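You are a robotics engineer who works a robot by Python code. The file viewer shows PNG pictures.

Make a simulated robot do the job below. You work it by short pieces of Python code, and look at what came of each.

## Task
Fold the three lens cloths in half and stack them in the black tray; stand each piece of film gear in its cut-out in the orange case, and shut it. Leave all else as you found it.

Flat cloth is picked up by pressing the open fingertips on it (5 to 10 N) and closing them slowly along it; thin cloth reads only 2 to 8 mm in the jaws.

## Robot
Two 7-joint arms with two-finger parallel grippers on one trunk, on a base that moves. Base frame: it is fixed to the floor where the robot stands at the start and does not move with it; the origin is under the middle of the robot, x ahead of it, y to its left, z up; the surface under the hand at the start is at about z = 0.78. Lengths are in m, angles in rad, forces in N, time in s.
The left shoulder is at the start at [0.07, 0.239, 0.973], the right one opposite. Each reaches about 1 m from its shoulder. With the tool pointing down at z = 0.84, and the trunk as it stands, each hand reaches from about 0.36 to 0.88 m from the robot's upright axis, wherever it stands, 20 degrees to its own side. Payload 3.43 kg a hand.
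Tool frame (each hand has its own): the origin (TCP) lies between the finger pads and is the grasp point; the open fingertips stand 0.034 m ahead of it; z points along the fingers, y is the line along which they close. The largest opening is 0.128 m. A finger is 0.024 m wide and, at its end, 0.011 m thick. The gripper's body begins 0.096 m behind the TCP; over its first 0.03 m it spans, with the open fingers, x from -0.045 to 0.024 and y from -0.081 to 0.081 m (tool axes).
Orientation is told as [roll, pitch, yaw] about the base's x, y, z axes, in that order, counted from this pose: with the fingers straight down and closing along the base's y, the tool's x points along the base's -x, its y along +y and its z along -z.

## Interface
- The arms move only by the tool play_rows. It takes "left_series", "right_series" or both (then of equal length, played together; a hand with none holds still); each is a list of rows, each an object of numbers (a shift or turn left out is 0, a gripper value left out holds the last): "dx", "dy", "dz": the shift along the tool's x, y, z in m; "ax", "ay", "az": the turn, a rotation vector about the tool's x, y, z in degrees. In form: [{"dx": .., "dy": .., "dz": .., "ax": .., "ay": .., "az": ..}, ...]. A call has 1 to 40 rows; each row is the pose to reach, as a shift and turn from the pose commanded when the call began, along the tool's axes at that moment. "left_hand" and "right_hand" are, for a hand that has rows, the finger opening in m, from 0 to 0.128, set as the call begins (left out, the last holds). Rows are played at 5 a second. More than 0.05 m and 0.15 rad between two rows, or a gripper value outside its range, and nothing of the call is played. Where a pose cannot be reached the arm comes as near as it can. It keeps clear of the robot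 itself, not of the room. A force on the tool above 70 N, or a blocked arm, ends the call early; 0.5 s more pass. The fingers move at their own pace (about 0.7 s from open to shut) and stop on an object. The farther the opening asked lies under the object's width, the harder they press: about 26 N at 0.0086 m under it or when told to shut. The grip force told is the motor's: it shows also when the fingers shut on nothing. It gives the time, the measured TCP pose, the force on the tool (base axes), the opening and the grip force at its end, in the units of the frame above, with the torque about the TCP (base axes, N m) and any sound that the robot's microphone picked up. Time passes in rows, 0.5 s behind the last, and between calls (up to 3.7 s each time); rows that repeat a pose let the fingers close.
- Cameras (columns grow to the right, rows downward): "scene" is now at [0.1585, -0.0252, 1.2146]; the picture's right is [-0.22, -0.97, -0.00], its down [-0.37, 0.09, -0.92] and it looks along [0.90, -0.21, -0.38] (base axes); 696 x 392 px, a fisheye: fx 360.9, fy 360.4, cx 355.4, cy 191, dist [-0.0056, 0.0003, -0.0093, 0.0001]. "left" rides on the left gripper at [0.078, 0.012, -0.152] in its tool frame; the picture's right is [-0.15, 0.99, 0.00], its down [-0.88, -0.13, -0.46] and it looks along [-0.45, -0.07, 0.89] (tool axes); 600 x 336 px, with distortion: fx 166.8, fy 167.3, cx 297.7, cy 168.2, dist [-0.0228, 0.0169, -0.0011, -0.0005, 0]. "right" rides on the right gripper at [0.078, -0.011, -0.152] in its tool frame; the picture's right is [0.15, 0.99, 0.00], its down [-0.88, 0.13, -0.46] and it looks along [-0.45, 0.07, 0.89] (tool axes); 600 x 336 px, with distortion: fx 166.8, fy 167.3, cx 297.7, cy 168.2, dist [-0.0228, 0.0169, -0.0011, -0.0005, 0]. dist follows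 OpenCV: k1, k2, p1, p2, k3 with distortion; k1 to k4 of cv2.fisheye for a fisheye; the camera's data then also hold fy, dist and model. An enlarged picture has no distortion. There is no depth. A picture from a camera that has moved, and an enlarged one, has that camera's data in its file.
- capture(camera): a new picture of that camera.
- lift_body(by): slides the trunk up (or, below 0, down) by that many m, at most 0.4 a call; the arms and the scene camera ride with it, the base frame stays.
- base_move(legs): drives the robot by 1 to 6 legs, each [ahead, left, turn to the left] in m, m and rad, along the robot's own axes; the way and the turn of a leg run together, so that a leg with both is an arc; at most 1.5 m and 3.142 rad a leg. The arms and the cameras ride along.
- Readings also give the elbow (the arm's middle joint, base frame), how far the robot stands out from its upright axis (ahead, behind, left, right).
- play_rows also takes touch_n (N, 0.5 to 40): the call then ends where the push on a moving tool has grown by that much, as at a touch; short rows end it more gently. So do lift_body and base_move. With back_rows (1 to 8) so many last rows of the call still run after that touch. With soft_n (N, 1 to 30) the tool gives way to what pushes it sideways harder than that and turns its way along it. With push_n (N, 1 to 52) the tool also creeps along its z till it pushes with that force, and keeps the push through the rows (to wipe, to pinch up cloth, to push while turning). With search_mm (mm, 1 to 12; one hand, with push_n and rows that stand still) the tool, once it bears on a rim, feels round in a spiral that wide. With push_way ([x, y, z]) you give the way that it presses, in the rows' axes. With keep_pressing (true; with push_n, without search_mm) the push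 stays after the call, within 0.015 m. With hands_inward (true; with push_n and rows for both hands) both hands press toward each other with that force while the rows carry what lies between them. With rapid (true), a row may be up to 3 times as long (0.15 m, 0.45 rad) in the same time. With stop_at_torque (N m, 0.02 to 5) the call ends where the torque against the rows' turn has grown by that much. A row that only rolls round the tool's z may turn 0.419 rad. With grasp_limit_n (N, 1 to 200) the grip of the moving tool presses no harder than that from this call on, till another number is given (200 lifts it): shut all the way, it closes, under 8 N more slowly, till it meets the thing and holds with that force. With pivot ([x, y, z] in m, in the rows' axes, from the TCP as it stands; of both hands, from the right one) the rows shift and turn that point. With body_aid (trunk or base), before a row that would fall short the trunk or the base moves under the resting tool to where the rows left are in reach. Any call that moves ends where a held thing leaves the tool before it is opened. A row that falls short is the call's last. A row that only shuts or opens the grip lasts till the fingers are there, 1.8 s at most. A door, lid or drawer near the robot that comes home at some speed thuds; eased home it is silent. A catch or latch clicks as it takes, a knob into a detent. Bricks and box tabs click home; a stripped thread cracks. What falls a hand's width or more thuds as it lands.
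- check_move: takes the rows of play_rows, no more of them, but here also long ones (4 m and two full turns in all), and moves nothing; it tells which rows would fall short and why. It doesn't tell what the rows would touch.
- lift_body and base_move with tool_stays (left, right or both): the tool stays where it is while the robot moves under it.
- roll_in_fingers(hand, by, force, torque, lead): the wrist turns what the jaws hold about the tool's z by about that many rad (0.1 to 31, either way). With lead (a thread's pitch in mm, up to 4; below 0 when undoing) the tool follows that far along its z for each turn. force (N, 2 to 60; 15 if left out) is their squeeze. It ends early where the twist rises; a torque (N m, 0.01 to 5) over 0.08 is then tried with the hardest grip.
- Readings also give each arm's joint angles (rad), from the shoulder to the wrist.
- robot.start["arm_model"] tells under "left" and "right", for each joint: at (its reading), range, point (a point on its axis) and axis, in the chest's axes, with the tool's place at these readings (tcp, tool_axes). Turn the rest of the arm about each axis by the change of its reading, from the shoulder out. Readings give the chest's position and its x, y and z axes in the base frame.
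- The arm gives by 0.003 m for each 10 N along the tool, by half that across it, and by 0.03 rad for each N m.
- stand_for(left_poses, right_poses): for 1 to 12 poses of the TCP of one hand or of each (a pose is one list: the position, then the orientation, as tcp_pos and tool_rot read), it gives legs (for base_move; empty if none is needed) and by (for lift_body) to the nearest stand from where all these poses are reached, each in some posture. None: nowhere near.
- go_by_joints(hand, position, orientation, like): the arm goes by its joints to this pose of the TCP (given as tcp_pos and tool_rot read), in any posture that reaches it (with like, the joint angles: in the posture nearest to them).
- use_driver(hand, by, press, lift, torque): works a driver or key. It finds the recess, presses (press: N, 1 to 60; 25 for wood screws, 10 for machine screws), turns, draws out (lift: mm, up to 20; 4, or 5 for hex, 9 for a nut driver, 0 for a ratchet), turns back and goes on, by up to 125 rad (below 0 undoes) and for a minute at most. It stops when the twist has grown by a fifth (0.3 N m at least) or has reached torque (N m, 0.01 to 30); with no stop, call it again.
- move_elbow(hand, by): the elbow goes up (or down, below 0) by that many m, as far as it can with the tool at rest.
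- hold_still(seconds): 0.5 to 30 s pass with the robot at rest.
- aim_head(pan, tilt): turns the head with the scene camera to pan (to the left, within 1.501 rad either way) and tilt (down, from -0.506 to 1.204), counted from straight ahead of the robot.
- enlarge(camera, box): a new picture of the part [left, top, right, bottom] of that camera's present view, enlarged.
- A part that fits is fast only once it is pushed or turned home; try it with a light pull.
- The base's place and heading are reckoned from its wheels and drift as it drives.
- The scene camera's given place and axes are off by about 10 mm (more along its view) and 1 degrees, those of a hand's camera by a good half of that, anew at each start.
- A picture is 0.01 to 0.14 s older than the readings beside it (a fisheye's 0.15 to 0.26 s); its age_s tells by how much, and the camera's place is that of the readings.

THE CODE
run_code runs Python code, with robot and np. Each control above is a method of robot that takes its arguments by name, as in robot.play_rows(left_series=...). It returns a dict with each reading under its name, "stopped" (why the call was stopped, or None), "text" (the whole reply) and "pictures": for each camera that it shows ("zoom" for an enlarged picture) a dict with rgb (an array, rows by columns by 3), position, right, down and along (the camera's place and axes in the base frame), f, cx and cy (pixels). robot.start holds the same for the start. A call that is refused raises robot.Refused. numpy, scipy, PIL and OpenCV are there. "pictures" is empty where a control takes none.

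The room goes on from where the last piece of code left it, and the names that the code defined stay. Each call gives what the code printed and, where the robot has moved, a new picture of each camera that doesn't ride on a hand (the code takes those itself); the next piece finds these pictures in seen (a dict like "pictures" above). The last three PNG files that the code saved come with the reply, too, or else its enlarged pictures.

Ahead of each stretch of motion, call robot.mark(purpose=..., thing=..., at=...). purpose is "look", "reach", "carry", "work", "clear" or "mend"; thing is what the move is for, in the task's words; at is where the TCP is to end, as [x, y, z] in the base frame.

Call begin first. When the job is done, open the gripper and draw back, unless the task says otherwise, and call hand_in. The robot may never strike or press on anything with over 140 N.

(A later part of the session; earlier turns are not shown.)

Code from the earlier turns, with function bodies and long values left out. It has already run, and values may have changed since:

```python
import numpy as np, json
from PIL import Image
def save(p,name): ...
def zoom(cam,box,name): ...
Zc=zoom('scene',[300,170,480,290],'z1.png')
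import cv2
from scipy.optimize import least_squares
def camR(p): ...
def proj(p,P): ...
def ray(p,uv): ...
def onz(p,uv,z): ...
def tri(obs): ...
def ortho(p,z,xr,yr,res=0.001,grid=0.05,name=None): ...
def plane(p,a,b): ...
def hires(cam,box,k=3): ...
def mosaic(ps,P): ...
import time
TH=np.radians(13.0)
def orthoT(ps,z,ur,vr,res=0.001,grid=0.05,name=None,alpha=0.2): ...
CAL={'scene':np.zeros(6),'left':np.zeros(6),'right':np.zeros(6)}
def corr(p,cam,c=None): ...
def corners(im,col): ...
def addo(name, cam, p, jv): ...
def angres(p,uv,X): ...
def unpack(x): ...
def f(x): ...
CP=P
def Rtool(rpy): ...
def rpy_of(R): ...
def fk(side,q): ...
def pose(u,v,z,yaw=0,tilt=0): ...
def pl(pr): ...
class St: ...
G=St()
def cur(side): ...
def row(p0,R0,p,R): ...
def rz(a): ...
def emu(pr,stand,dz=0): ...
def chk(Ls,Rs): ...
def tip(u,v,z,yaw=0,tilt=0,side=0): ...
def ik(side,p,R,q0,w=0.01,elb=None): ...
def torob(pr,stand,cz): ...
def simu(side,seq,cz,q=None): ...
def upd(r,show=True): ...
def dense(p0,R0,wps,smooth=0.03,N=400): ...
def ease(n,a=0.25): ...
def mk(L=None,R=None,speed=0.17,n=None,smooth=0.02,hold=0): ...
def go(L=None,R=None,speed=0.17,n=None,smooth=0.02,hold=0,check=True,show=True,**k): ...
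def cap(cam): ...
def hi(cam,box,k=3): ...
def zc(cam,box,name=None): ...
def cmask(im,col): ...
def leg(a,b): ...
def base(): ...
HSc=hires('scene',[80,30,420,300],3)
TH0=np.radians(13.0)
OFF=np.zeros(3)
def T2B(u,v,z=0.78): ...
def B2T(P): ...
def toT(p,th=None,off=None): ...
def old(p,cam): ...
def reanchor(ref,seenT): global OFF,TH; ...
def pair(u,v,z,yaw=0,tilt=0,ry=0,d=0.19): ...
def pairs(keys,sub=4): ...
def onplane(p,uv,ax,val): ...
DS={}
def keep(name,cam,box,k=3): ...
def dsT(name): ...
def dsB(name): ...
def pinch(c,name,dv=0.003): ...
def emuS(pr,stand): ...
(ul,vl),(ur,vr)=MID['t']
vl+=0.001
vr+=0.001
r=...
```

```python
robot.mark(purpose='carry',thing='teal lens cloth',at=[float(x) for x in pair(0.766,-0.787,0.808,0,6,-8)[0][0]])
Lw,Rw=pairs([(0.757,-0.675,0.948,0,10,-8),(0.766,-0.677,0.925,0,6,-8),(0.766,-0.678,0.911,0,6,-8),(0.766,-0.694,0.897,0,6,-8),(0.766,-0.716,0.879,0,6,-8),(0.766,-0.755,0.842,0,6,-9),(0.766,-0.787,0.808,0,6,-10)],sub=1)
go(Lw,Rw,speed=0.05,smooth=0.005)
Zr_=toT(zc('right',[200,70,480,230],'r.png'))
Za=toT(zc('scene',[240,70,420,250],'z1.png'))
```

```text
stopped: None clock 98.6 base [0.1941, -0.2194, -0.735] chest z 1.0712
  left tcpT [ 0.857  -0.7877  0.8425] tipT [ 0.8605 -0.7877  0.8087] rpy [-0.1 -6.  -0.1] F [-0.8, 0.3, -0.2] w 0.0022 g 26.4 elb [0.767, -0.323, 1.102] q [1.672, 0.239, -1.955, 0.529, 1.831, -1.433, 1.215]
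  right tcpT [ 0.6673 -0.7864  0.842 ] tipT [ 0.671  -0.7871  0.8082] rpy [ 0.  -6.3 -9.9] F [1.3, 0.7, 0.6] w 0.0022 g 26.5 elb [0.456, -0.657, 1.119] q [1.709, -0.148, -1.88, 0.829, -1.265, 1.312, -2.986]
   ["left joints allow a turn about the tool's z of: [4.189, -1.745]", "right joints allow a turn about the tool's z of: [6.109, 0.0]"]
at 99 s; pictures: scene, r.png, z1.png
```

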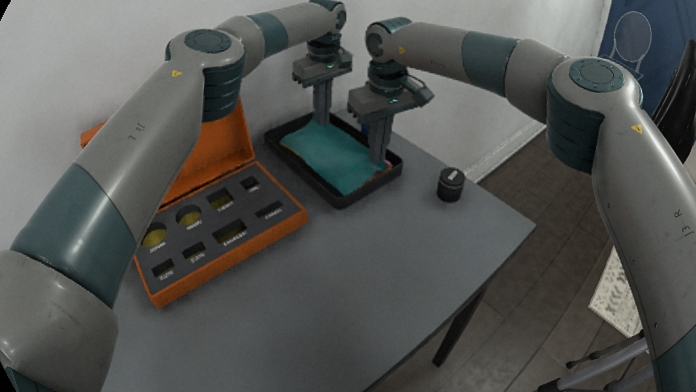

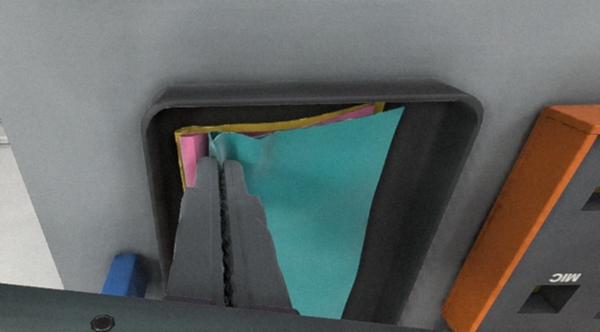

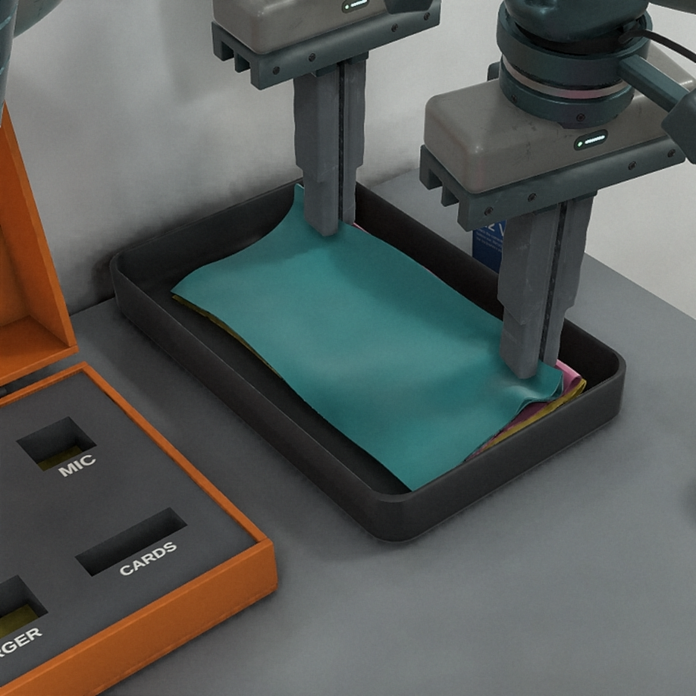

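```python
l,r_=pair(0.766,-0.795,0.808,0,8,-10)
go([l],[r_],n=3,show=False)
robot.mark(purpose='clear',thing='teal lens cloth',at=[float(x) for x in pair(0.762,-0.795,0.87,0,9,-10)[0][0]])
rows=[{'dz':0.0}]*3
upd(robot.play_rows(left_series=rows,right_series=rows,left_hand=0.026,right_hand=0.026),False)
l,r_=pair(0.762,-0.795,0.87,0,10,-10)
go([l],[r_],speed=0.08)
Zr_=toT(zc('right',[200,70,480,230],'r.png'));Zl_=toT(zc('left',[230,40,470,175],'l.png'))
Za=toT(zc('scene',[240,70,420,250],'z1.png'))
```

```text
stopped: None clock 102.0 base [0.1941, -0.2194, -0.735] chest z 1.0723
  left tcpT [ 0.8504 -0.7937  0.9036] tipT [ 0.8563 -0.7937  0.8701] rpy [ -0.1 -10.    0.4] F [0.4, 0.4, -0.6] w 0.0262 g 0.1 elb [0.764, -0.319, 1.14] q [1.759, 0.241, -1.948, 0.604, 1.777, -1.482, 1.29]
  right tcpT [ 0.6612 -0.7936  0.9029] tipT [ 0.6672 -0.7946  0.8695] rpy [  0.1 -10.4 -10.3] F [0.6, 0.4, 0.2] w 0.0262 g 0.2 elb [0.435, -0.678, 1.162] q [1.805, -0.079, -1.859, 0.942, -1.241, 1.286, -2.939]
   ["left joints allow a turn about the tool's z of: [4.189, -1.745]", "right joints allow a turn about the tool's z of: [6.109, 0.0]"]
at 102 s; pictures: scene, r.png, l.png, z1.png
```

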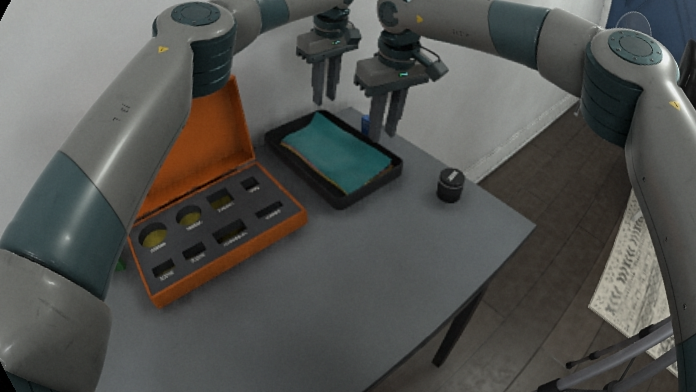

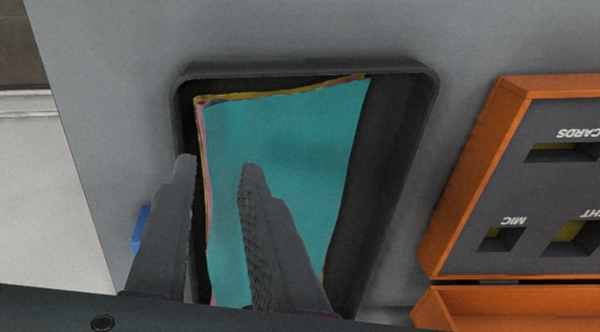

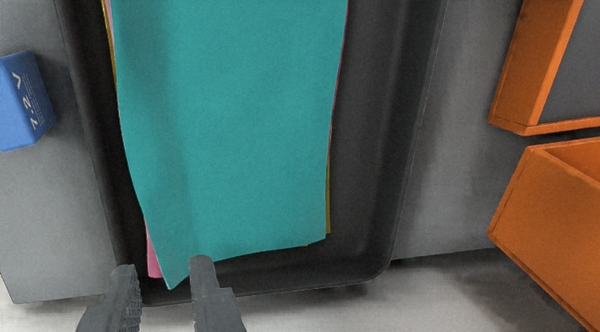

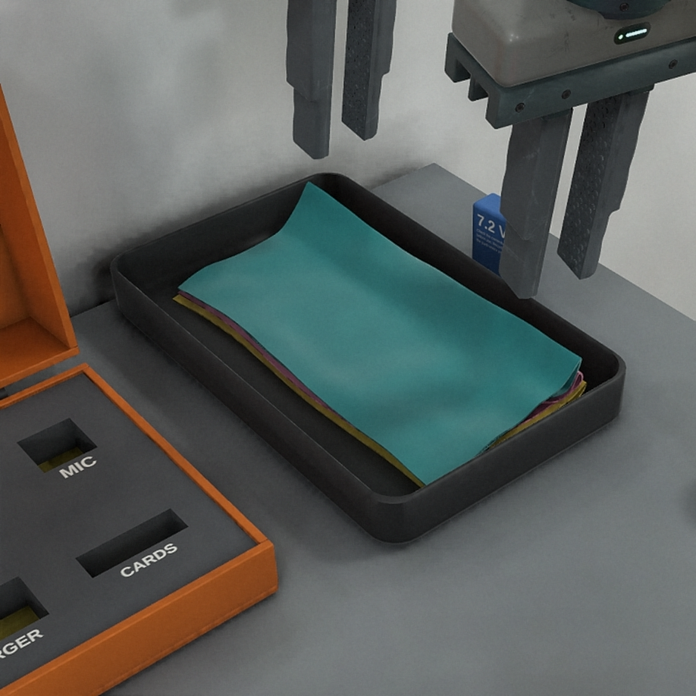

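```python
print(tri([(Za,[309,182]),(Zl_,[170,289])]));print(tri([(Za,[581,359]),(Zr_,[204,108])]));print(tri([(Za,[178,288]),(Zl_,[325,238])]))
keep('Li','left',[100,0,600,230]);keep('Ri','right',[100,0,600,230])
def pxT(ur,vr,res):
    return lambda j,i:(ur[1]-i*res,vr[1]-j*res)
for n,f_ in(('Sd','o1.png'),('Rc','o2.png'),('Lc','o3.png')):
    orthoT(dsB(n),0.812,(0.62,0.85),(-0.61,-0.27),res=0.0003,grid=0.02,name=f_)
```

```text
(array([ 0.88810572, -0.79652253,  0.82171861]), [array([-1. , -0.4]), array([-0.7, -0.8])])
(array([ 0.63896499, -0.80329841,  0.81804298]), [array([-0.9, -0.5]), array([-0.4, -0.8])])
(array([ 0.88202573, -0.68653268,  0.79035123]), [array([-1.3, -0.8]), array([-0.8, -1. ])])
at 102 s; pictures: o1.png, o2.png, o3.png
```

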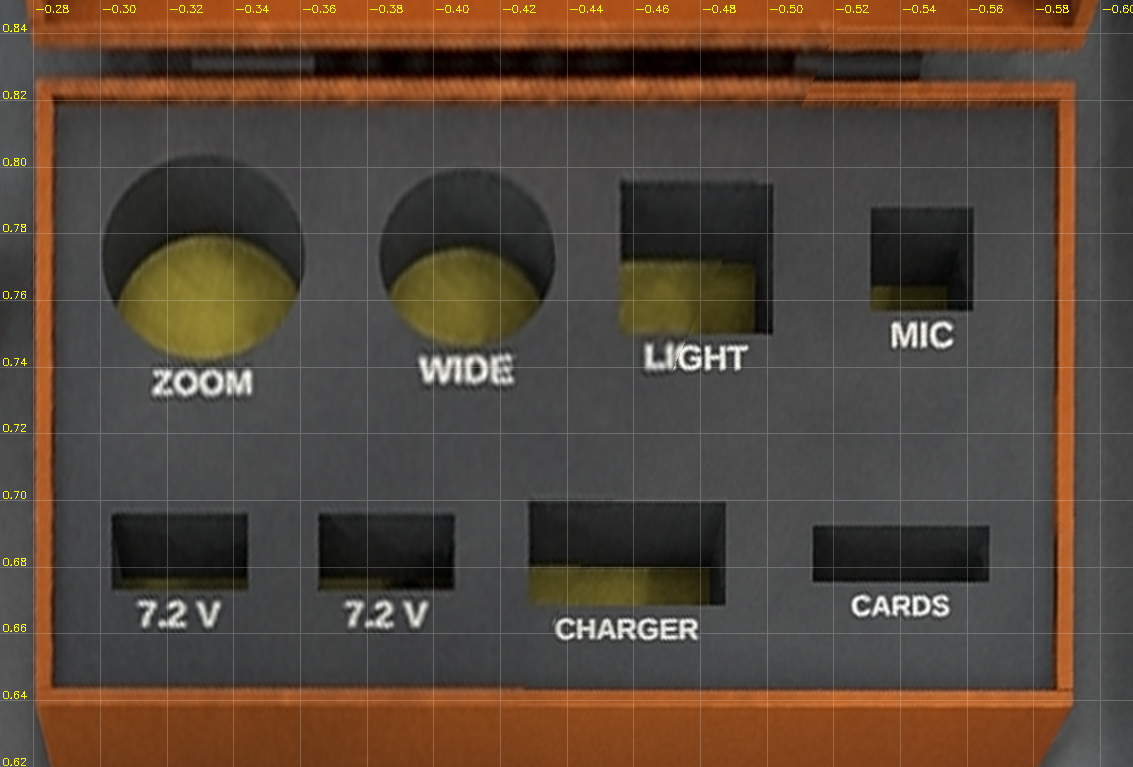

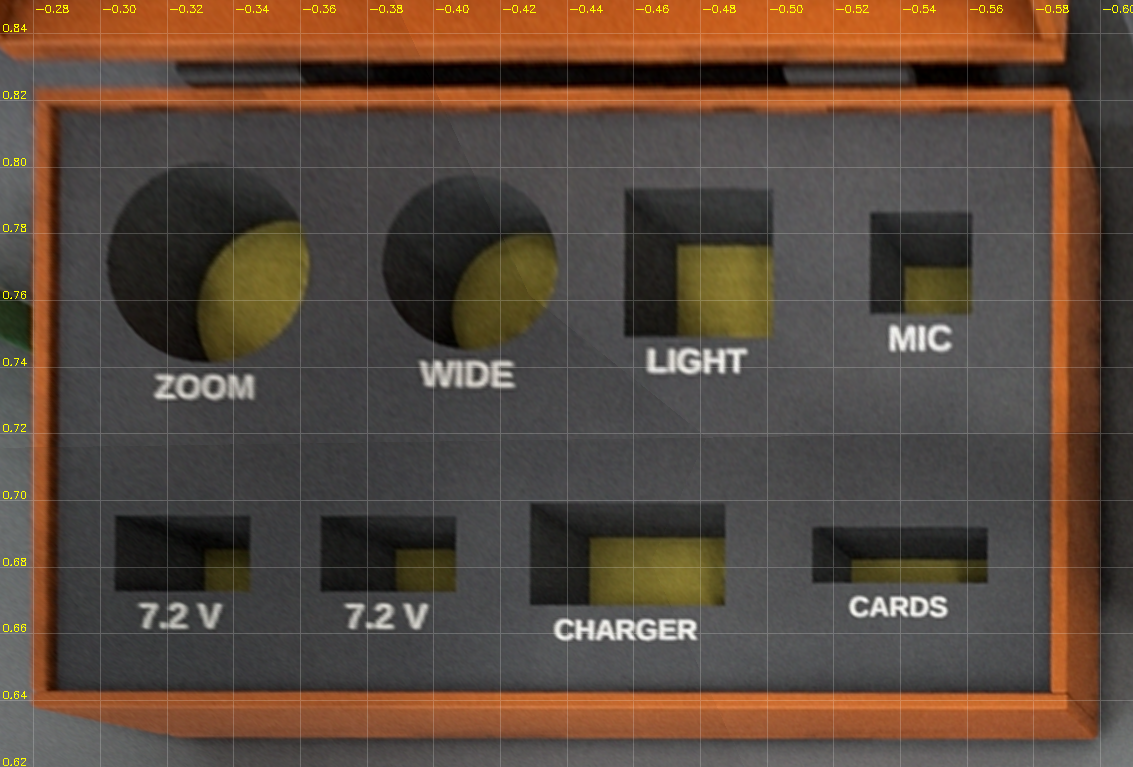

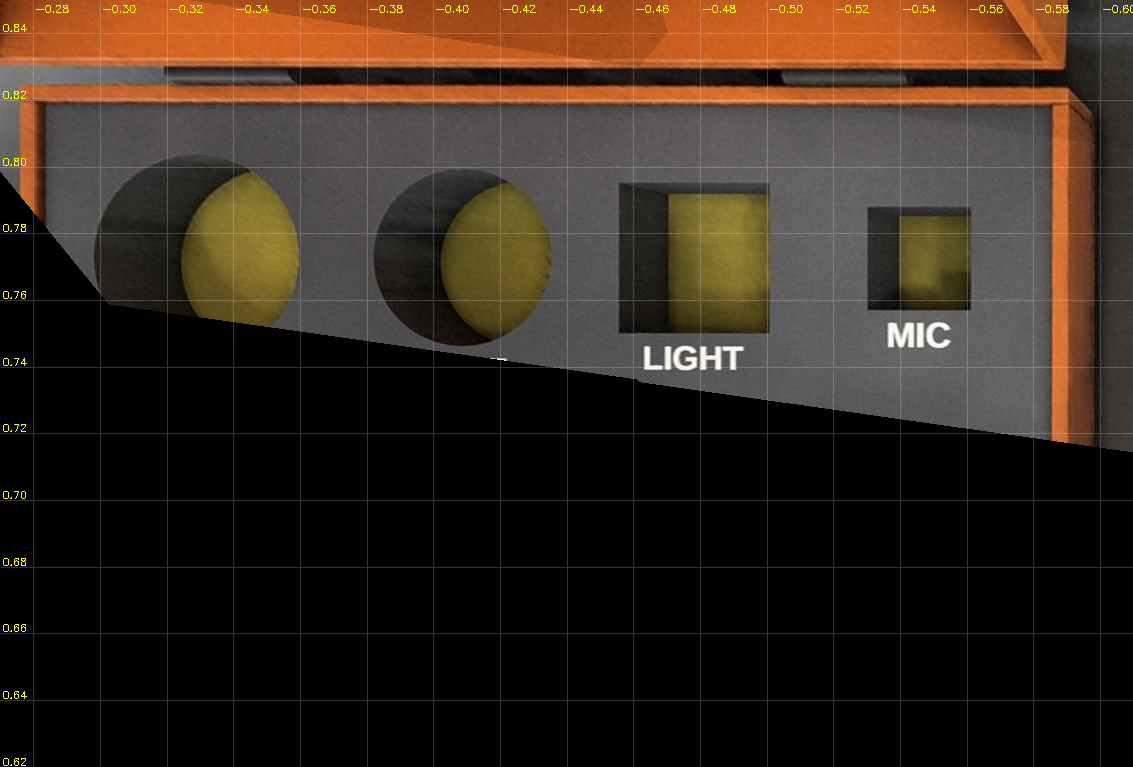

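```python
print(onplane(Za,[[340,203],[380,232],[420,260],[470,287],[520,318],[560,345]],1,-0.803))
Sc_=[old(p,'scene') for p in HSc]
def fromT(H):
    out=[]
    for p in H:
        q=dict(p);q['position']=rz(TH)@p['position']+OFF
        for k in('right','down','along'): q[k]=rz(TH)@p[k]
        out.append(q)
    return out
def view(H,center,size=0.12,px=400,up=(0,0,1)):
    # virtual pinhole looking at center (table frame)
    o=H[0]['position'];a=np.array(center)-o;d=np.linalg.norm(a);a/=d
    r=np.cross(a,up);r/=np.linalg.norm(r);dn=np.cross(a,r);f=px*d/size
    J,I=np.meshgrid(np.arange(px),np.arange(px));P=o+a*d+((J-px/2)/f*d)[...,None]*r+((I-px/2)/f*d)[...,None]*dn
    return {'rgb':mosaic(H,P),'position':o,'right':r,'down':dn,'along':a,'f':f,'cx':px/2,'cy':px/2}
def sheet(vs,name,cols=4,ticks=50):
    ims=[]
    for v in vs:
        im=v['rgb'].copy()
        if ticks:
            for t in range(0,im.shape[1],ticks): cv2.line(im,(t,0),(t,5),(255,255,0),1);cv2.line(im,(0,t),(5,t),(255,255,0),1)
        ims.append(im)
    while len(ims)%cols: ims.append(np.zeros_like(ims[0]))
    Image.fromarray(np.vstack([np.hstack(ims[i:i+cols]) for i in range(0,len(ims),cols)])).save(name)
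print(DS.keys())
for n,f_ in(('L0','o1.png'),('Lg','o2.png'),('Sg','o3.png')):
    orthoT(dsB(n),0.83,(0.58,0.92),(-0.30,0.06),res=0.0004,grid=0.02,name=f_)
```

```text
[[ 0.86221591 -0.803       0.81485149]
 [ 0.81986833 -0.803       0.81314968]
 [ 0.77966396 -0.803       0.81228389]
 [ 0.73235774 -0.803       0.81703914]
 [ 0.68823309 -0.803       0.81869129]
 [ 0.65484675 -0.803       0.81844925]]
dict_keys(['L0', 'R0', 'S2', 'La', 'Ra', 'Sa', 'Lb', 'Sb', 'Sd', 'Lc', 'Rc', 'Rd', 'Ld', 'Re', 'Le', 'Sf', 'Lg', 'Sg', 'Sh', 'Li', 'Ri'])
at 102 s; pictures: o1.png, o2.png, o3.png
```

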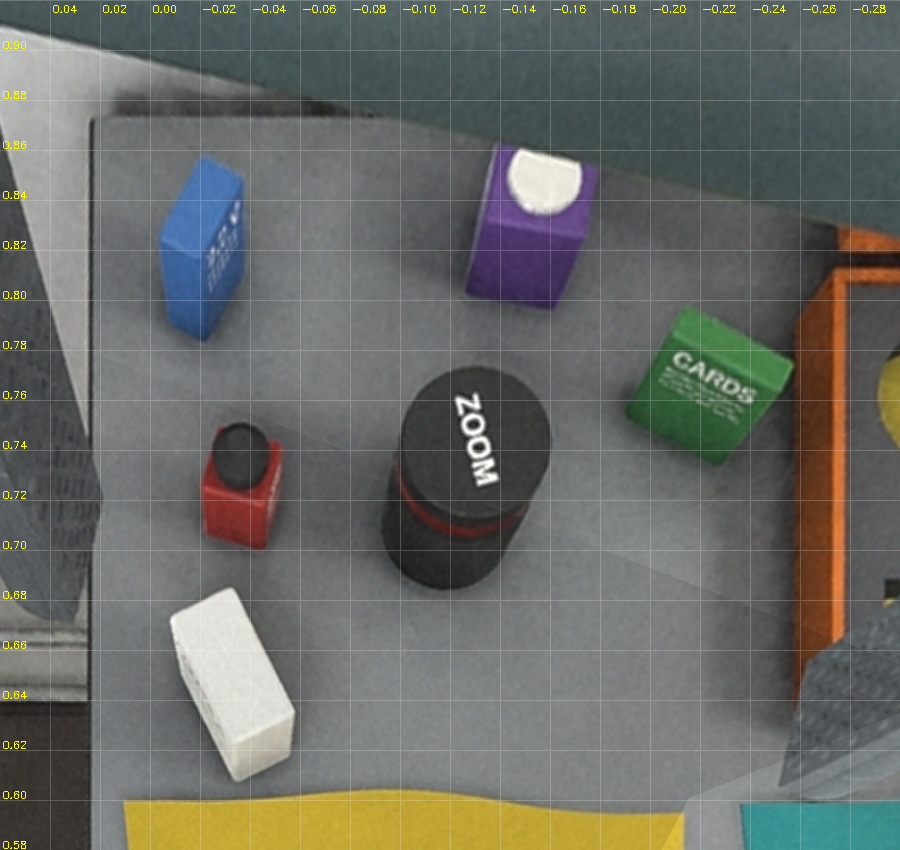

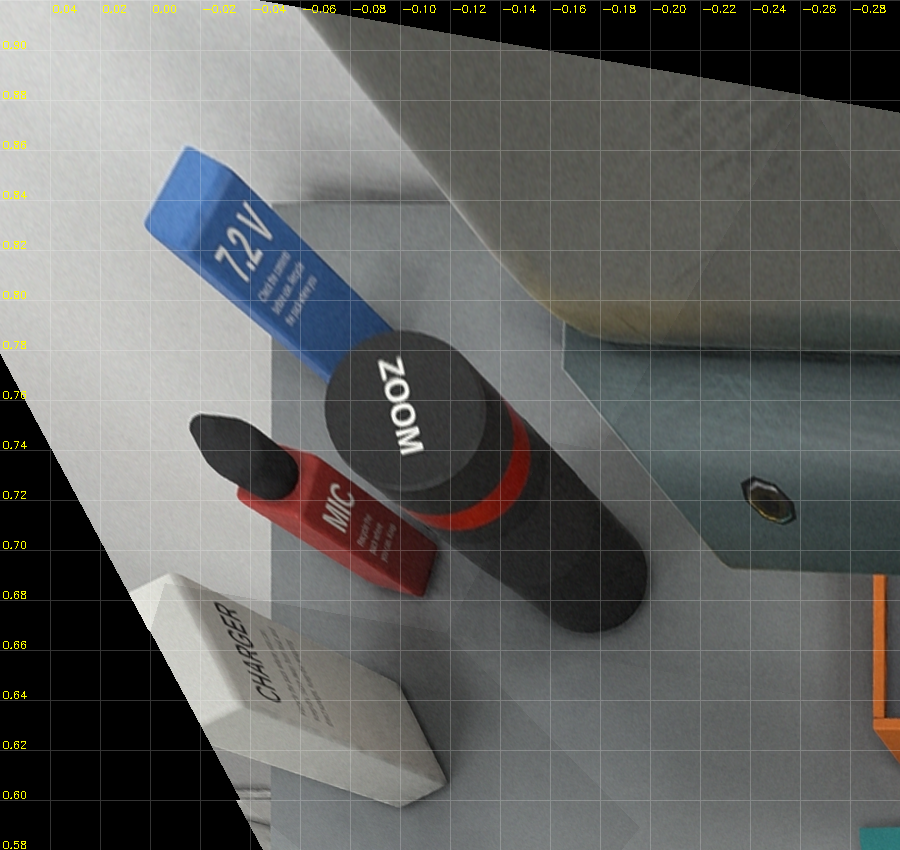

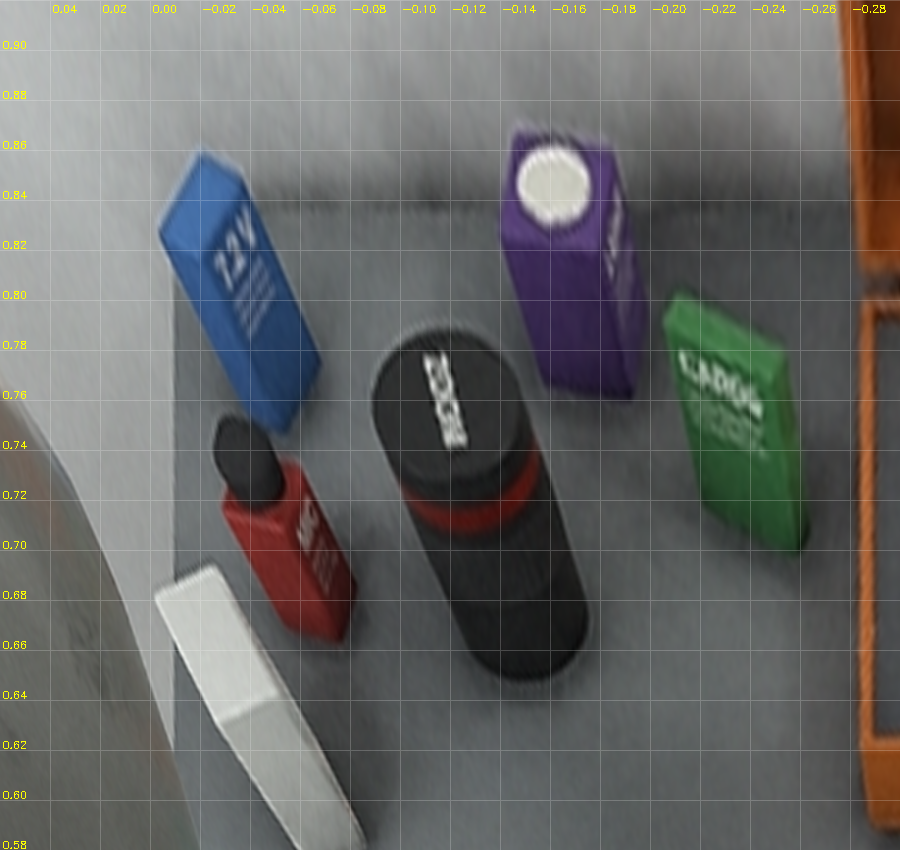

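```python
DS['Sc']=('scene',HSc,TH0,np.zeros(3)); DS['S0']=('scene',[Zc],TH0,np.zeros(3))
STAND={'L0':0,'R0':0,'S2':0,'La':0,'Ra':0,'Sa':0,'Lb':0,'Sb':0,'S0':0,'Sc':1,'Sd':2,'Lc':2,'Rc':2,'Rd':2,'Ld':2,'Re':2,'Le':2,'Sf':3,'Lg':3,'Sg':3,'Sh':4,'Li':4,'Ri':4}
def ortT(H,z,ur,vr,res):
    us=ur[1]-res*np.arange(int(round((ur[1]-ur[0])/res)));vs=vr[1]-res*np.arange(int(round((vr[1]-vr[0])/res)))
    U,V=np.meshgrid(us,vs,indexing='ij');return mosaic(H,np.stack([U,V,np.full_like(U,z)],-1))
LAB={'zoom':(0.7345,-0.331,.019),'wide':(0.7385,-0.410,.018),'light':(0.7425,-0.479,.018),'mic':(0.7495,-0.546,.013),'b1':(0.6655,-0.3235,.016),'b2':(0.6655,-0.3855,.016),'charger':(0.661,-0.458,.024),'cards':(0.668,-0.540,.018)}
rs=0.0003
def gray(im): return im.min(2).astype(np.float32)
HT=dsT('Sh');TPL={k:gray(ortT(HT,0.812,(u-0.0051,u+0.0051),(v-round(w/rs)*rs,v+round(w/rs)*rs),rs)) for k,(u,v,w) in LAB.items()}
def findlabels(H,z=0.812,m=0.012,thr=0.8):
    out={}
    for k,(u,v,w) in LAB.items():
        w=round(w/rs)*rs
        im=gray(ortT(H,z,(u-0.0051-m,u+0.0051+m),(v-w-m,v+w+m),rs));s=cv2.matchTemplate(im,TPL[k],cv2.TM_CCOEFF_NORMED)
        i,j=np.unravel_index(np.argmax(s),s.shape)
        if s[i,j]>thr and 0<i<s.shape[0]-1 and 0<j<s.shape[1]-1:
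            di=(s[i-1,j]-s[i+1,j])/2/(s[i-1,j]-2*s[i,j]+s[i+1,j]);dj=(s[i,j-1]-s[i,j+1])/2/(s[i,j-1]-2*s[i,j]+s[i,j+1])
            out[k]=np.array([u+m-(i+di)*rs,v+m-(j+dj)*rs,z])
    return out
OB=[]  # name, dataset, direction in camera axes
def addobs(name,ds,P):
    p=dsT(ds)[0];d=P-p['position'];OB.append((name,ds,camR(p)@(d/np.linalg.norm(d))))
for ds in DS:
    if ds=='Sg': continue
    fl=findlabels(dsT(ds));print(ds,{k:np.round((P[:2]-LAB[k][:2])*1000,1).tolist() for k,P in fl.items()})
    for k,P in fl.items(): addobs(k,ds,P)
REFC={n:B2T_ for n,B2T_ in((n,rz(-TH0)@CP[n]) for n in CP)}
for ds in DS:
    H=dsT(ds)
    for n,P in REFC.items():
        if n[0]=='y' and STAND[ds]>0 or n[0]=='y' and ds in('Lb','Sb') or n[0]=='p' and STAND[ds]>2 or n[0]=='t' and STAND[ds]>3 or ds=='Sg': continue
        m=0.02;im=ortT(H,0.7795,(P[0]-m,P[0]+m),(P[1]-m,P[1]+m),0.0004)
        if (im.max(2)==0).mean()>0.02: continue
        try: mk_=cmask(im,n[0])
        except: continue
        if not 0.15<mk_.mean()<0.36: continue
        I,J=np.nonzero(mk_);sc=[-(I+J),-(I-J),I+J,I-J][int(n[1])];a=sc>=sc.max()-1
        Q=np.array([P[0]+m-I[a].mean()*0.0004,P[1]+m-J[a].mean()*0.0004,0.7795])
        if np.linalg.norm(Q-P)<0.009: addobs(n,ds,Q)
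print(len(OB))
```

```text
L0 {'zoom': [1.0, 0.6], 'cards': [0.9, 0.9]}
R0 {'b1': [0.6, 1.3], 'b2': [0.6, 1.5], 'charger': [0.6, 1.6], 'cards': [0.7, 1.6]}
S2 {'zoom': [1.8, 1.6], 'b1': [1.5, 1.6]}
La {'b2': [1.4, -1.4], 'charger': [1.1, -1.3], 'cards': [1.0, -1.2]}
Ra {'charger': [1.0, 0.5]}
Sa {'zoom': [1.7, -1.0], 'wide': [1.6, -0.8], 'light': [1.3, -0.6], 'mic': [1.4, -0.5], 'b1': [1.7, -0.8], 'b2': [1.5, -0.7], 'charger': [1.3, -0.4], 'cards': [1.3, -0.3]}
Lb {'zoom': [1.0, -0.5], 'wide': [0.9, -0.5], 'light': [0.5, -0.4], 'mic': [0.5, -0.3], 'b1': [1.1, -0.4], 'b2': [0.9, -0.4], 'charger': [0.8, -0.3], 'cards': [0.7, -0.2]}
Sb {'light': [1.2, -0.1], 'mic': [1.3, 0.0], 'b2': [1.6, -0.3], 'charger': [1.5, -0.1], 'cards': [1.4, 0.1]}
Sd {'zoom': [1.1, 1.5], 'wide': [1.2, 1.5], 'light': [0.8, 1.6], 'mic': [1.0, 1.3], 'b1': [1.0, 1.4], 'b2': [1.1, 1.4], 'charger': [0.8, 1.2], 'cards': [1.0, 1.2]}
Lc {'light': [0.7, 2.7], 'mic': [0.9, 2.3]}
Rc {'zoom': [-0.3, 0.8], 'wide': [-0.2, 1.2], 'light': [-0.2, 1.6], 'mic': [-0.0, 1.8], 'b1': [0.5, 1.0], 'b2': [0.5, 1.3], 'charger': [0.6, 1.6], 'cards': [0.7, 1.8]}
Rd {'mic': [0.3, 1.7]}
Ld {}
Re {}
Le {'zoom': [3.5, 5.1], 'wide': [3.2, 3.9], 'b2': [2.7, 4.2], 'charger': [2.5, 3.2], 'cards': [2.4, 2.2]}
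Sf {'zoom': [1.3, 0.4], 'wide': [1.4, 0.2], 'light': [1.4, 0.1], 'mic': [1.7, -0.1], 'b1': [1.1, 0.3], 'b2': [1.1, 0.2], 'charger': [1.2, 0.1], 'cards': [1.4, -0.1]}
Lg {'b1': [1.5, 0.3], 'cards': [0.8, -1.2]}
Sh {'zoom': [-0.0, -0.0], 'wide': [0.0, 0.0], 'light': [0.0, 0.0], 'mic': [0.0, -0.0], 'b1': [0.0, 0.0], 'b2': [0.0, 0.0], 'charger': [-0.0, -0.0], 'cards': [-0.0, 0.0]}
Li {'mic': [0.3, 2.1]}
Ri {'wide': [-0.4, 0.1], 'light': [-0.5, 0.4], 'mic': [-0.4, 0.6], 'charger': [0.3, 0.7], 'cards': [0.3, 0.8]}
Sc {'zoom': [0.8, -5.1], 'wide': [0.2, -5.1], 'light': [-0.4, -5.1], 'mic': [-0.7, -5.2], 'b1': [0.7, -4.5], 'b2': [0.3, -4.6], 'charger': [-0.3, -4.5], 'cards': [-0.7, -4.7]}
S0 {'zoom': [0.9, 0.8], 'wide': [0.9, 1.0], 'light': [0.7, 1.2], 'mic': [0.9, 1.4], 'b1': [1.0, 0.9], 'b2': [0.9, 1.1], 'charger': [0.9, 1.3], 'cards': [0.9, 1.5]}
194
at 102 s; pictures: none, as the robot has not moved
```

```python
def runBA():
    nm=sorted({o[0] for o in OB});stands=sorted(set(STAND[o[1]] for o in OB)-{0})
    init={n:(np.array(LAB[n][:2]) if n in LAB else REFC[n][:2]) for n in nm}
    raw={ds:DS[ds][1][0] for ds in {o[1] for o in OB}}
    dss=sorted(raw)
    st0={}
    for ds in dss: st0.setdefault(STAND[ds],(DS[ds][2],DS[ds][3]))
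    def un(x):
        C={'scene':x[:6],'left':x[6:12],'right':x[12:18]};zt,zf=x[18:20];k=20
        S={0:(TH0,np.zeros(3))}
        for s in stands: S[s]=(st0[s][0]+x[k],st0[s][1]+np.r_[x[k+1:k+3],0]);k+=3
        P={}
        for n in nm: P[n]=np.r_[init[n]+x[k:k+2],zf if n in LAB else zt];k+=2
        E={}
        for ds in dss: E[ds]=x[k:k+3];k+=3
        return C,S,P,E,zt,zf
    def f(x):
        C,S,P,E,zt,zf=un(x);cams={}
        for ds in dss:
            p=toT(corr(raw[ds],DS[ds][0],C[DS[ds][0]]),*S[STAND[ds]]);cams[ds]=(p['position']+E[ds],camR(p))
        r=[]
        for n,ds,d in OB:
            o,R=cams[ds];e=R@(P[n]-o);L=np.linalg.norm(e);r.append((e/L-d)/np.hypot(0.0005 if n in LAB else 0.0012,0.0002/L if n in LAB else 0.0005/L))
        r=list(np.concatenate(r))
        r+=list(C['scene']/np.array([.008,.008,.02,.015,.015,.015]))
        for c in('left','right'): r+=list(C[c]/np.array([.004,.004,.008,.007,.007,.007]))
        for ds in dss: r+=list(E[ds]/0.0005)
        r.append((zt-0.7803)/0.0007)
        return np.array(r)
    s=least_squares(f,np.r_[CAL['scene'],CAL['left'],CAL['right'],0.78,0.812,np.zeros(3*len(stands)+2*len(nm)+3*len(dss))],loss='soft_l1',x_scale=0.001,max_nfev=25)
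    C,S,P,E,zt,zf=un(s.x);print({k:np.round(v*1000,1) for k,v in C.items()},zt,zf,'rms',np.sqrt(np.mean(s.fun[:3*len(OB)]**2)))
    print({k:np.round(v*1000,1).tolist() for k,v in E.items()})
    return C,S,P,zt,zf
t=time.time();C_,S_,P_,ZT,ZF=runBA();print(time.time()-t)
print({k:(round(np.degrees(v[0]),3),np.round(v[1],4)) for k,v in S_.items()})
CAL.update(C_)
for ds in DS: DS[ds]=(DS[ds][0],DS[ds][1],*S_[STAND[ds]])
TH,OFF=S_[4];LABP={k:P_[k] for k in LAB}
def fingers_overlay(side,box,name):
    Z=zc(side,box);p,R=cur(side);w=G.r[side+'_width'];im=Z['rgb'].copy()
    for s in(1,-1):
        pts=[(0.012,s*w/2,0.0),(0.012,s*w/2,0.034),(0.012,s*(w/2+0.011),0.034),(0.012,s*(w/2+0.011),0.0)]
        uv=proj(Z,p+np.array(pts)@R.T);cv2.polylines(im,[np.round(uv*16).astype(np.int32)],False,(255,0,0),1,cv2.LINE_AA,4)
    Image.fromarray(im).save(name)
fingers_overlay('left',[250,130,350,186],'l.png');fingers_overlay('right',[250,130,350,186],'r.png')
```

```text
{'scene': array([  1.1,   2.5,  11.6, -25.6,   1.7,  -0.7]), 'left': array([ 4.4,  1.3, -7. ,  5. , -1.9, -7.8]), 'right': array([-2.6, -1. , -5.1, -2.9,  3.7,  5.5])} 0.780196050024335 0.8133773400884201 rms 0.1985803654185223
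{'L0': [-0.1, 0.1, 0.1], 'La': [0.0, -0.1, -0.0], 'Lb': [0.2, 0.2, -0.0], 'Lc': [-0.2, 0.1, 0.1], 'Le': [0.1, -0.3, -0.1], 'Lg': [0.0, 0.0, -0.1], 'Li': [-0.1, 0.0, 0.0], 'R0': [-0.2, 0.1, -0.1], 'Ra': [0.1, -0.0, -0.1], 'Rc': [0.0, 0.1, 0.2], 'Rd': [-0.0, -0.1, 0.1], 'Re': [0.0, 0.1, 0.0], 'Ri': [0.0, -0.1, -0.1], 'S0': [0.3, 0.1, 0.2], 'S2': [-0.2, -1.4, 0.8], 'Sa': [-0.1, 0.1, -0.0], 'Sb': [-0.0, 0.0, 0.1], 'Sc': [0.0, 0.0, -0.0], 'Sd': [0.0, 0.1, -0.3], 'Sf': [-0.0, -0.0, -0.4], 'Sh': [0.0, 0.1, 0.0]}
7.707463264465332
{0: (np.float64(13.0), array([0., 0., 0.])), 1: (np.float64(12.566), array([0.001 , 0.0001, 0.    ])), 2: (np.float64(12.327), array([0.0005, 0.0012, 0.    ])), 3: (np.float64(12.264), array([0.0006, 0.001 , 0.    ])), 4: (np.float64(12.255), array([0.0005, 0.0007, 0.    ]))}
at 102 s; pictures: l.png, r.png
```

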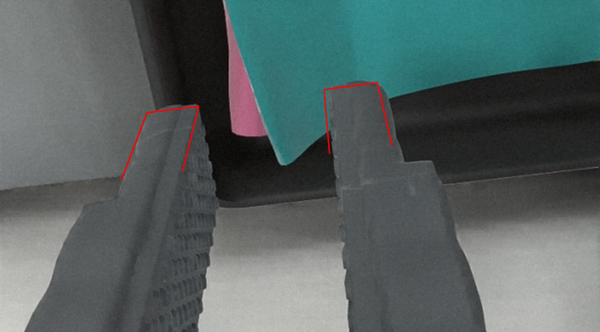

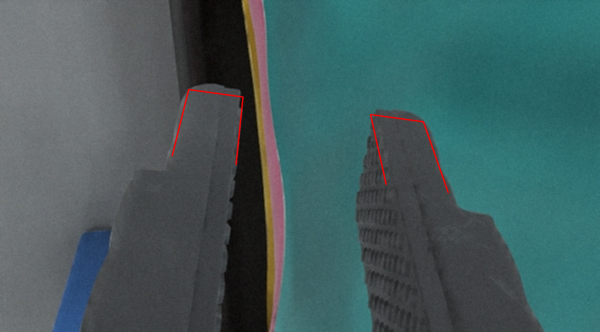

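```python
from scipy.ndimage import map_coordinates, distance_transform_edt
from scipy.spatial import ConvexHull
ZT=0.7797
def imask(im,col):
    b=cv2.GaussianBlur(im,(3,3),0);hsv=cv2.cvtColor(b,cv2.COLOR_RGB2HSV).astype(int);h,s,v=hsv[...,0],hsv[...,1],hsv[...,2]
    if col=='blue': m=(h>98)&(h<118)&(s>85)
    if col=='green': m=(h>50)&(h<78)&(s>65)
    if col=='purple': m=(h>122)&(h<145)&(s>65)
    if col=='red': m=((h<8)|(h>170))&(s>95)
    if col=='white': m=(v>np.median(v)*1.18)&(s<45)
    if col=='black': m=(v<np.median(v)*0.62)|(((h<8)|(h>160))&(s>60))
    m=cv2.morphologyEx(m.astype(np.uint8),cv2.MORPH_OPEN,np.ones((3,3),np.uint8))
    m=cv2.morphologyEx(m,cv2.MORPH_CLOSE,np.ones((5,5),np.uint8))
    n,lab,st,cen=cv2.connectedComponentsWithStats(m)
    if n<2: return None
    sc=st[1:,4]/(1+(np.linalg.norm(cen[1:]-im.shape[0]/2,axis=1)/(0.15*im.shape[0]))**4)
    I,J=np.nonzero(lab==1+np.argmax(sc));out=np.zeros_like(m);cv2.fillConvexPoly(out,cv2.convexHull(np.stack([J,I],1)),1);return out>0
def shape_pts(x,kind,z0=None,r=0.0015):
    z0=ZT if z0 is None else z0
    if kind=='box':
        u,v,yaw,a,b,h=x;P=[]
        for sa in(1,-1):
            for sb in(1,-1):
                for zz,sz in((z0,-1),(z0+h,1)):
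                    c=np.array([sa*(a/2-r),sb*(b/2-r),zz-sz*r])
                    for d in((1,0,0),(0,1,0),(0,0,1),(.707,.707,0),(.707,0,.707),(0,.707,.707)): P.append(c+r*np.array(d)*[sa,sb,sz])
        return np.array(P)@rz(yaw).T+[u,v,0]
    u,v,d,h=x;t=np.linspace(0,2*np.pi,48,endpoint=False)
    return np.vstack([np.stack([u+d/2*np.cos(t),v+d/2*np.sin(t),np.full_like(t,zz)],1) for zz in(z0,z0+h)])
def sil(V,P,n=90):
    uv=proj(V,P);hp=uv[ConvexHull(uv).vertices];c=uv.mean(0)
    an=np.arctan2(*(hp-c).T[::-1]);t=np.linspace(-np.pi,np.pi,n,endpoint=False);d=np.stack([np.cos(t),np.sin(t)],1)
    eq=ConvexHull(hp).equations;den=d@eq[:,:2].T;num=-(eq[:,:2]@c+eq[:,2]);s=np.where(den>1e-9,num/np.maximum(den,1e-9),1e9).min(1)
    return c+d*s[:,None]
def fititem(x0,kind,col,dss,size=0.11,name=None,fix=None,px=300):
    cen=[x0[0],x0[1],ZT+x0[-1]/2];Vs=[];Ds=[]
    for ds in dss:
        V=view(dsT(ds),cen,size,px,up=(1,0,0.3));m=imask(V['rgb'],col)
        if m is None: continue
        Vs.append(V);Ds.append((distance_transform_edt(~m)-distance_transform_edt(m)+np.where(m,0.5,-0.5))*size/px)
    def f(x):
        P=shape_pts(x,kind);r=[map_coordinates(D,sil(V,P).T[::-1],order=1,mode='nearest')/0.0005 for V,D in zip(Vs,Ds)]
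        if fix: r.append(np.array([(x[i]-val)/0.00003 for i,val in fix.items()]))
        return np.concatenate(r)
    sc=[.001,.001,.03,.001,.001,.001] if kind=='box' else [.001]*4
    s=least_squares(f,x0,loss='soft_l1',x_scale=sc,diff_step=None);s=least_squares(f,s.x,loss='cauchy',x_scale=sc)
    for V in Vs:
        V['rgb']=V['rgb'].copy();cv2.polylines(V['rgb'],[np.round(sil(V,shape_pts(s.x,kind),200)*16).astype(np.int32)],True,(255,255,0),1,cv2.LINE_AA,4)
    x=s.x.copy();pr=x.copy()
    if kind=='box': pr[2]=np.degrees(pr[2])
    print(name,np.round(pr,4),'med res mm',round(np.median(np.abs(s.fun))*0.5,2));return x,Vs
IT={};VV=[]
rad=np.radians
for n,x0,col,dss in(('batL',[0.84,-0.02,rad(-28),0.036,0.018,0.05],'blue',['L0','Sc','Sg','Lg','Sb']),('batR',[0.765,-0.875,0,0.036,0.018,0.05],'blue',['Ld','Lc','Rc','Li','Sd']),
   ('cards',[0.78,-0.235,rad(61),0.048,0.012,0.05],'green',['L0','Sc','Sg','Sd','Rc']),('light',[0.84,-0.157,rad(-9),0.04,0.04,0.05],'purple',['L0','Sc','Sg','Sd','Rc'])):
    IT[n],Vs=fititem(x0,'box',col,dss,name=n);VV+=Vs
sheet(VV,'o1.png',cols=5,ticks=0)
VV=[]
for n,x0,kind,col,dss in(('mic',[0.735,-0.038,rad(-12),0.026,0.026,0.042],'box','red',['L0','Sc','Sg','Lg','R0']),('charger',[0.652,-0.032,rad(27),0.054,0.027,0.065],'box','white',['L0','Sc','Sa','Lb','R0']),
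   ('zoom',[0.74,-0.125,0.056,0.07],'cyl','black',['L0','Sc','Sg','Lg','S2']),('wide',[0.515,-0.835,0.048,0.045],'cyl','black',['L0','R0','Sb','Sf','Sh'])):
    IT[n],Vs=fititem(x0,kind,col,dss,size=0.14,name=n);VV+=Vs
sheet(VV,'o2.png',cols=5,ticks=0)
```

```text
batL [ 8.36900e-01 -1.89000e-02 -2.84846e+01  3.74000e-02  1.98000e-02
  5.37000e-02] med res mm 0.15
batR [ 7.73700e-01 -8.58800e-01 -8.55151e+01 -1.58000e-02 -3.41000e-02
  5.25000e-02] med res mm 0.23
cards [ 7.78800e-01 -2.28800e-01  6.27527e+01  4.97000e-02  1.29000e-02
  5.90000e-02] med res mm 0.26
light [  0.8552  -0.1574 -10.3113   0.0416   0.0413   0.0455] med res mm 0.25
mic [  0.7408  -0.035  -16.3047   0.0273   0.0273   0.0395] med res mm 0.29
charger [ 0.6527 -0.032  26.133   0.0549  0.0285  0.0632] med res mm 0.28
zoom [ 0.7362 -0.1253  0.0582  0.0676] med res mm 0.38
wide [ 0.5215 -0.8425  0.0539  0.0511] med res mm 0.82
at 102 s; pictures: o1.png, o2.png
```

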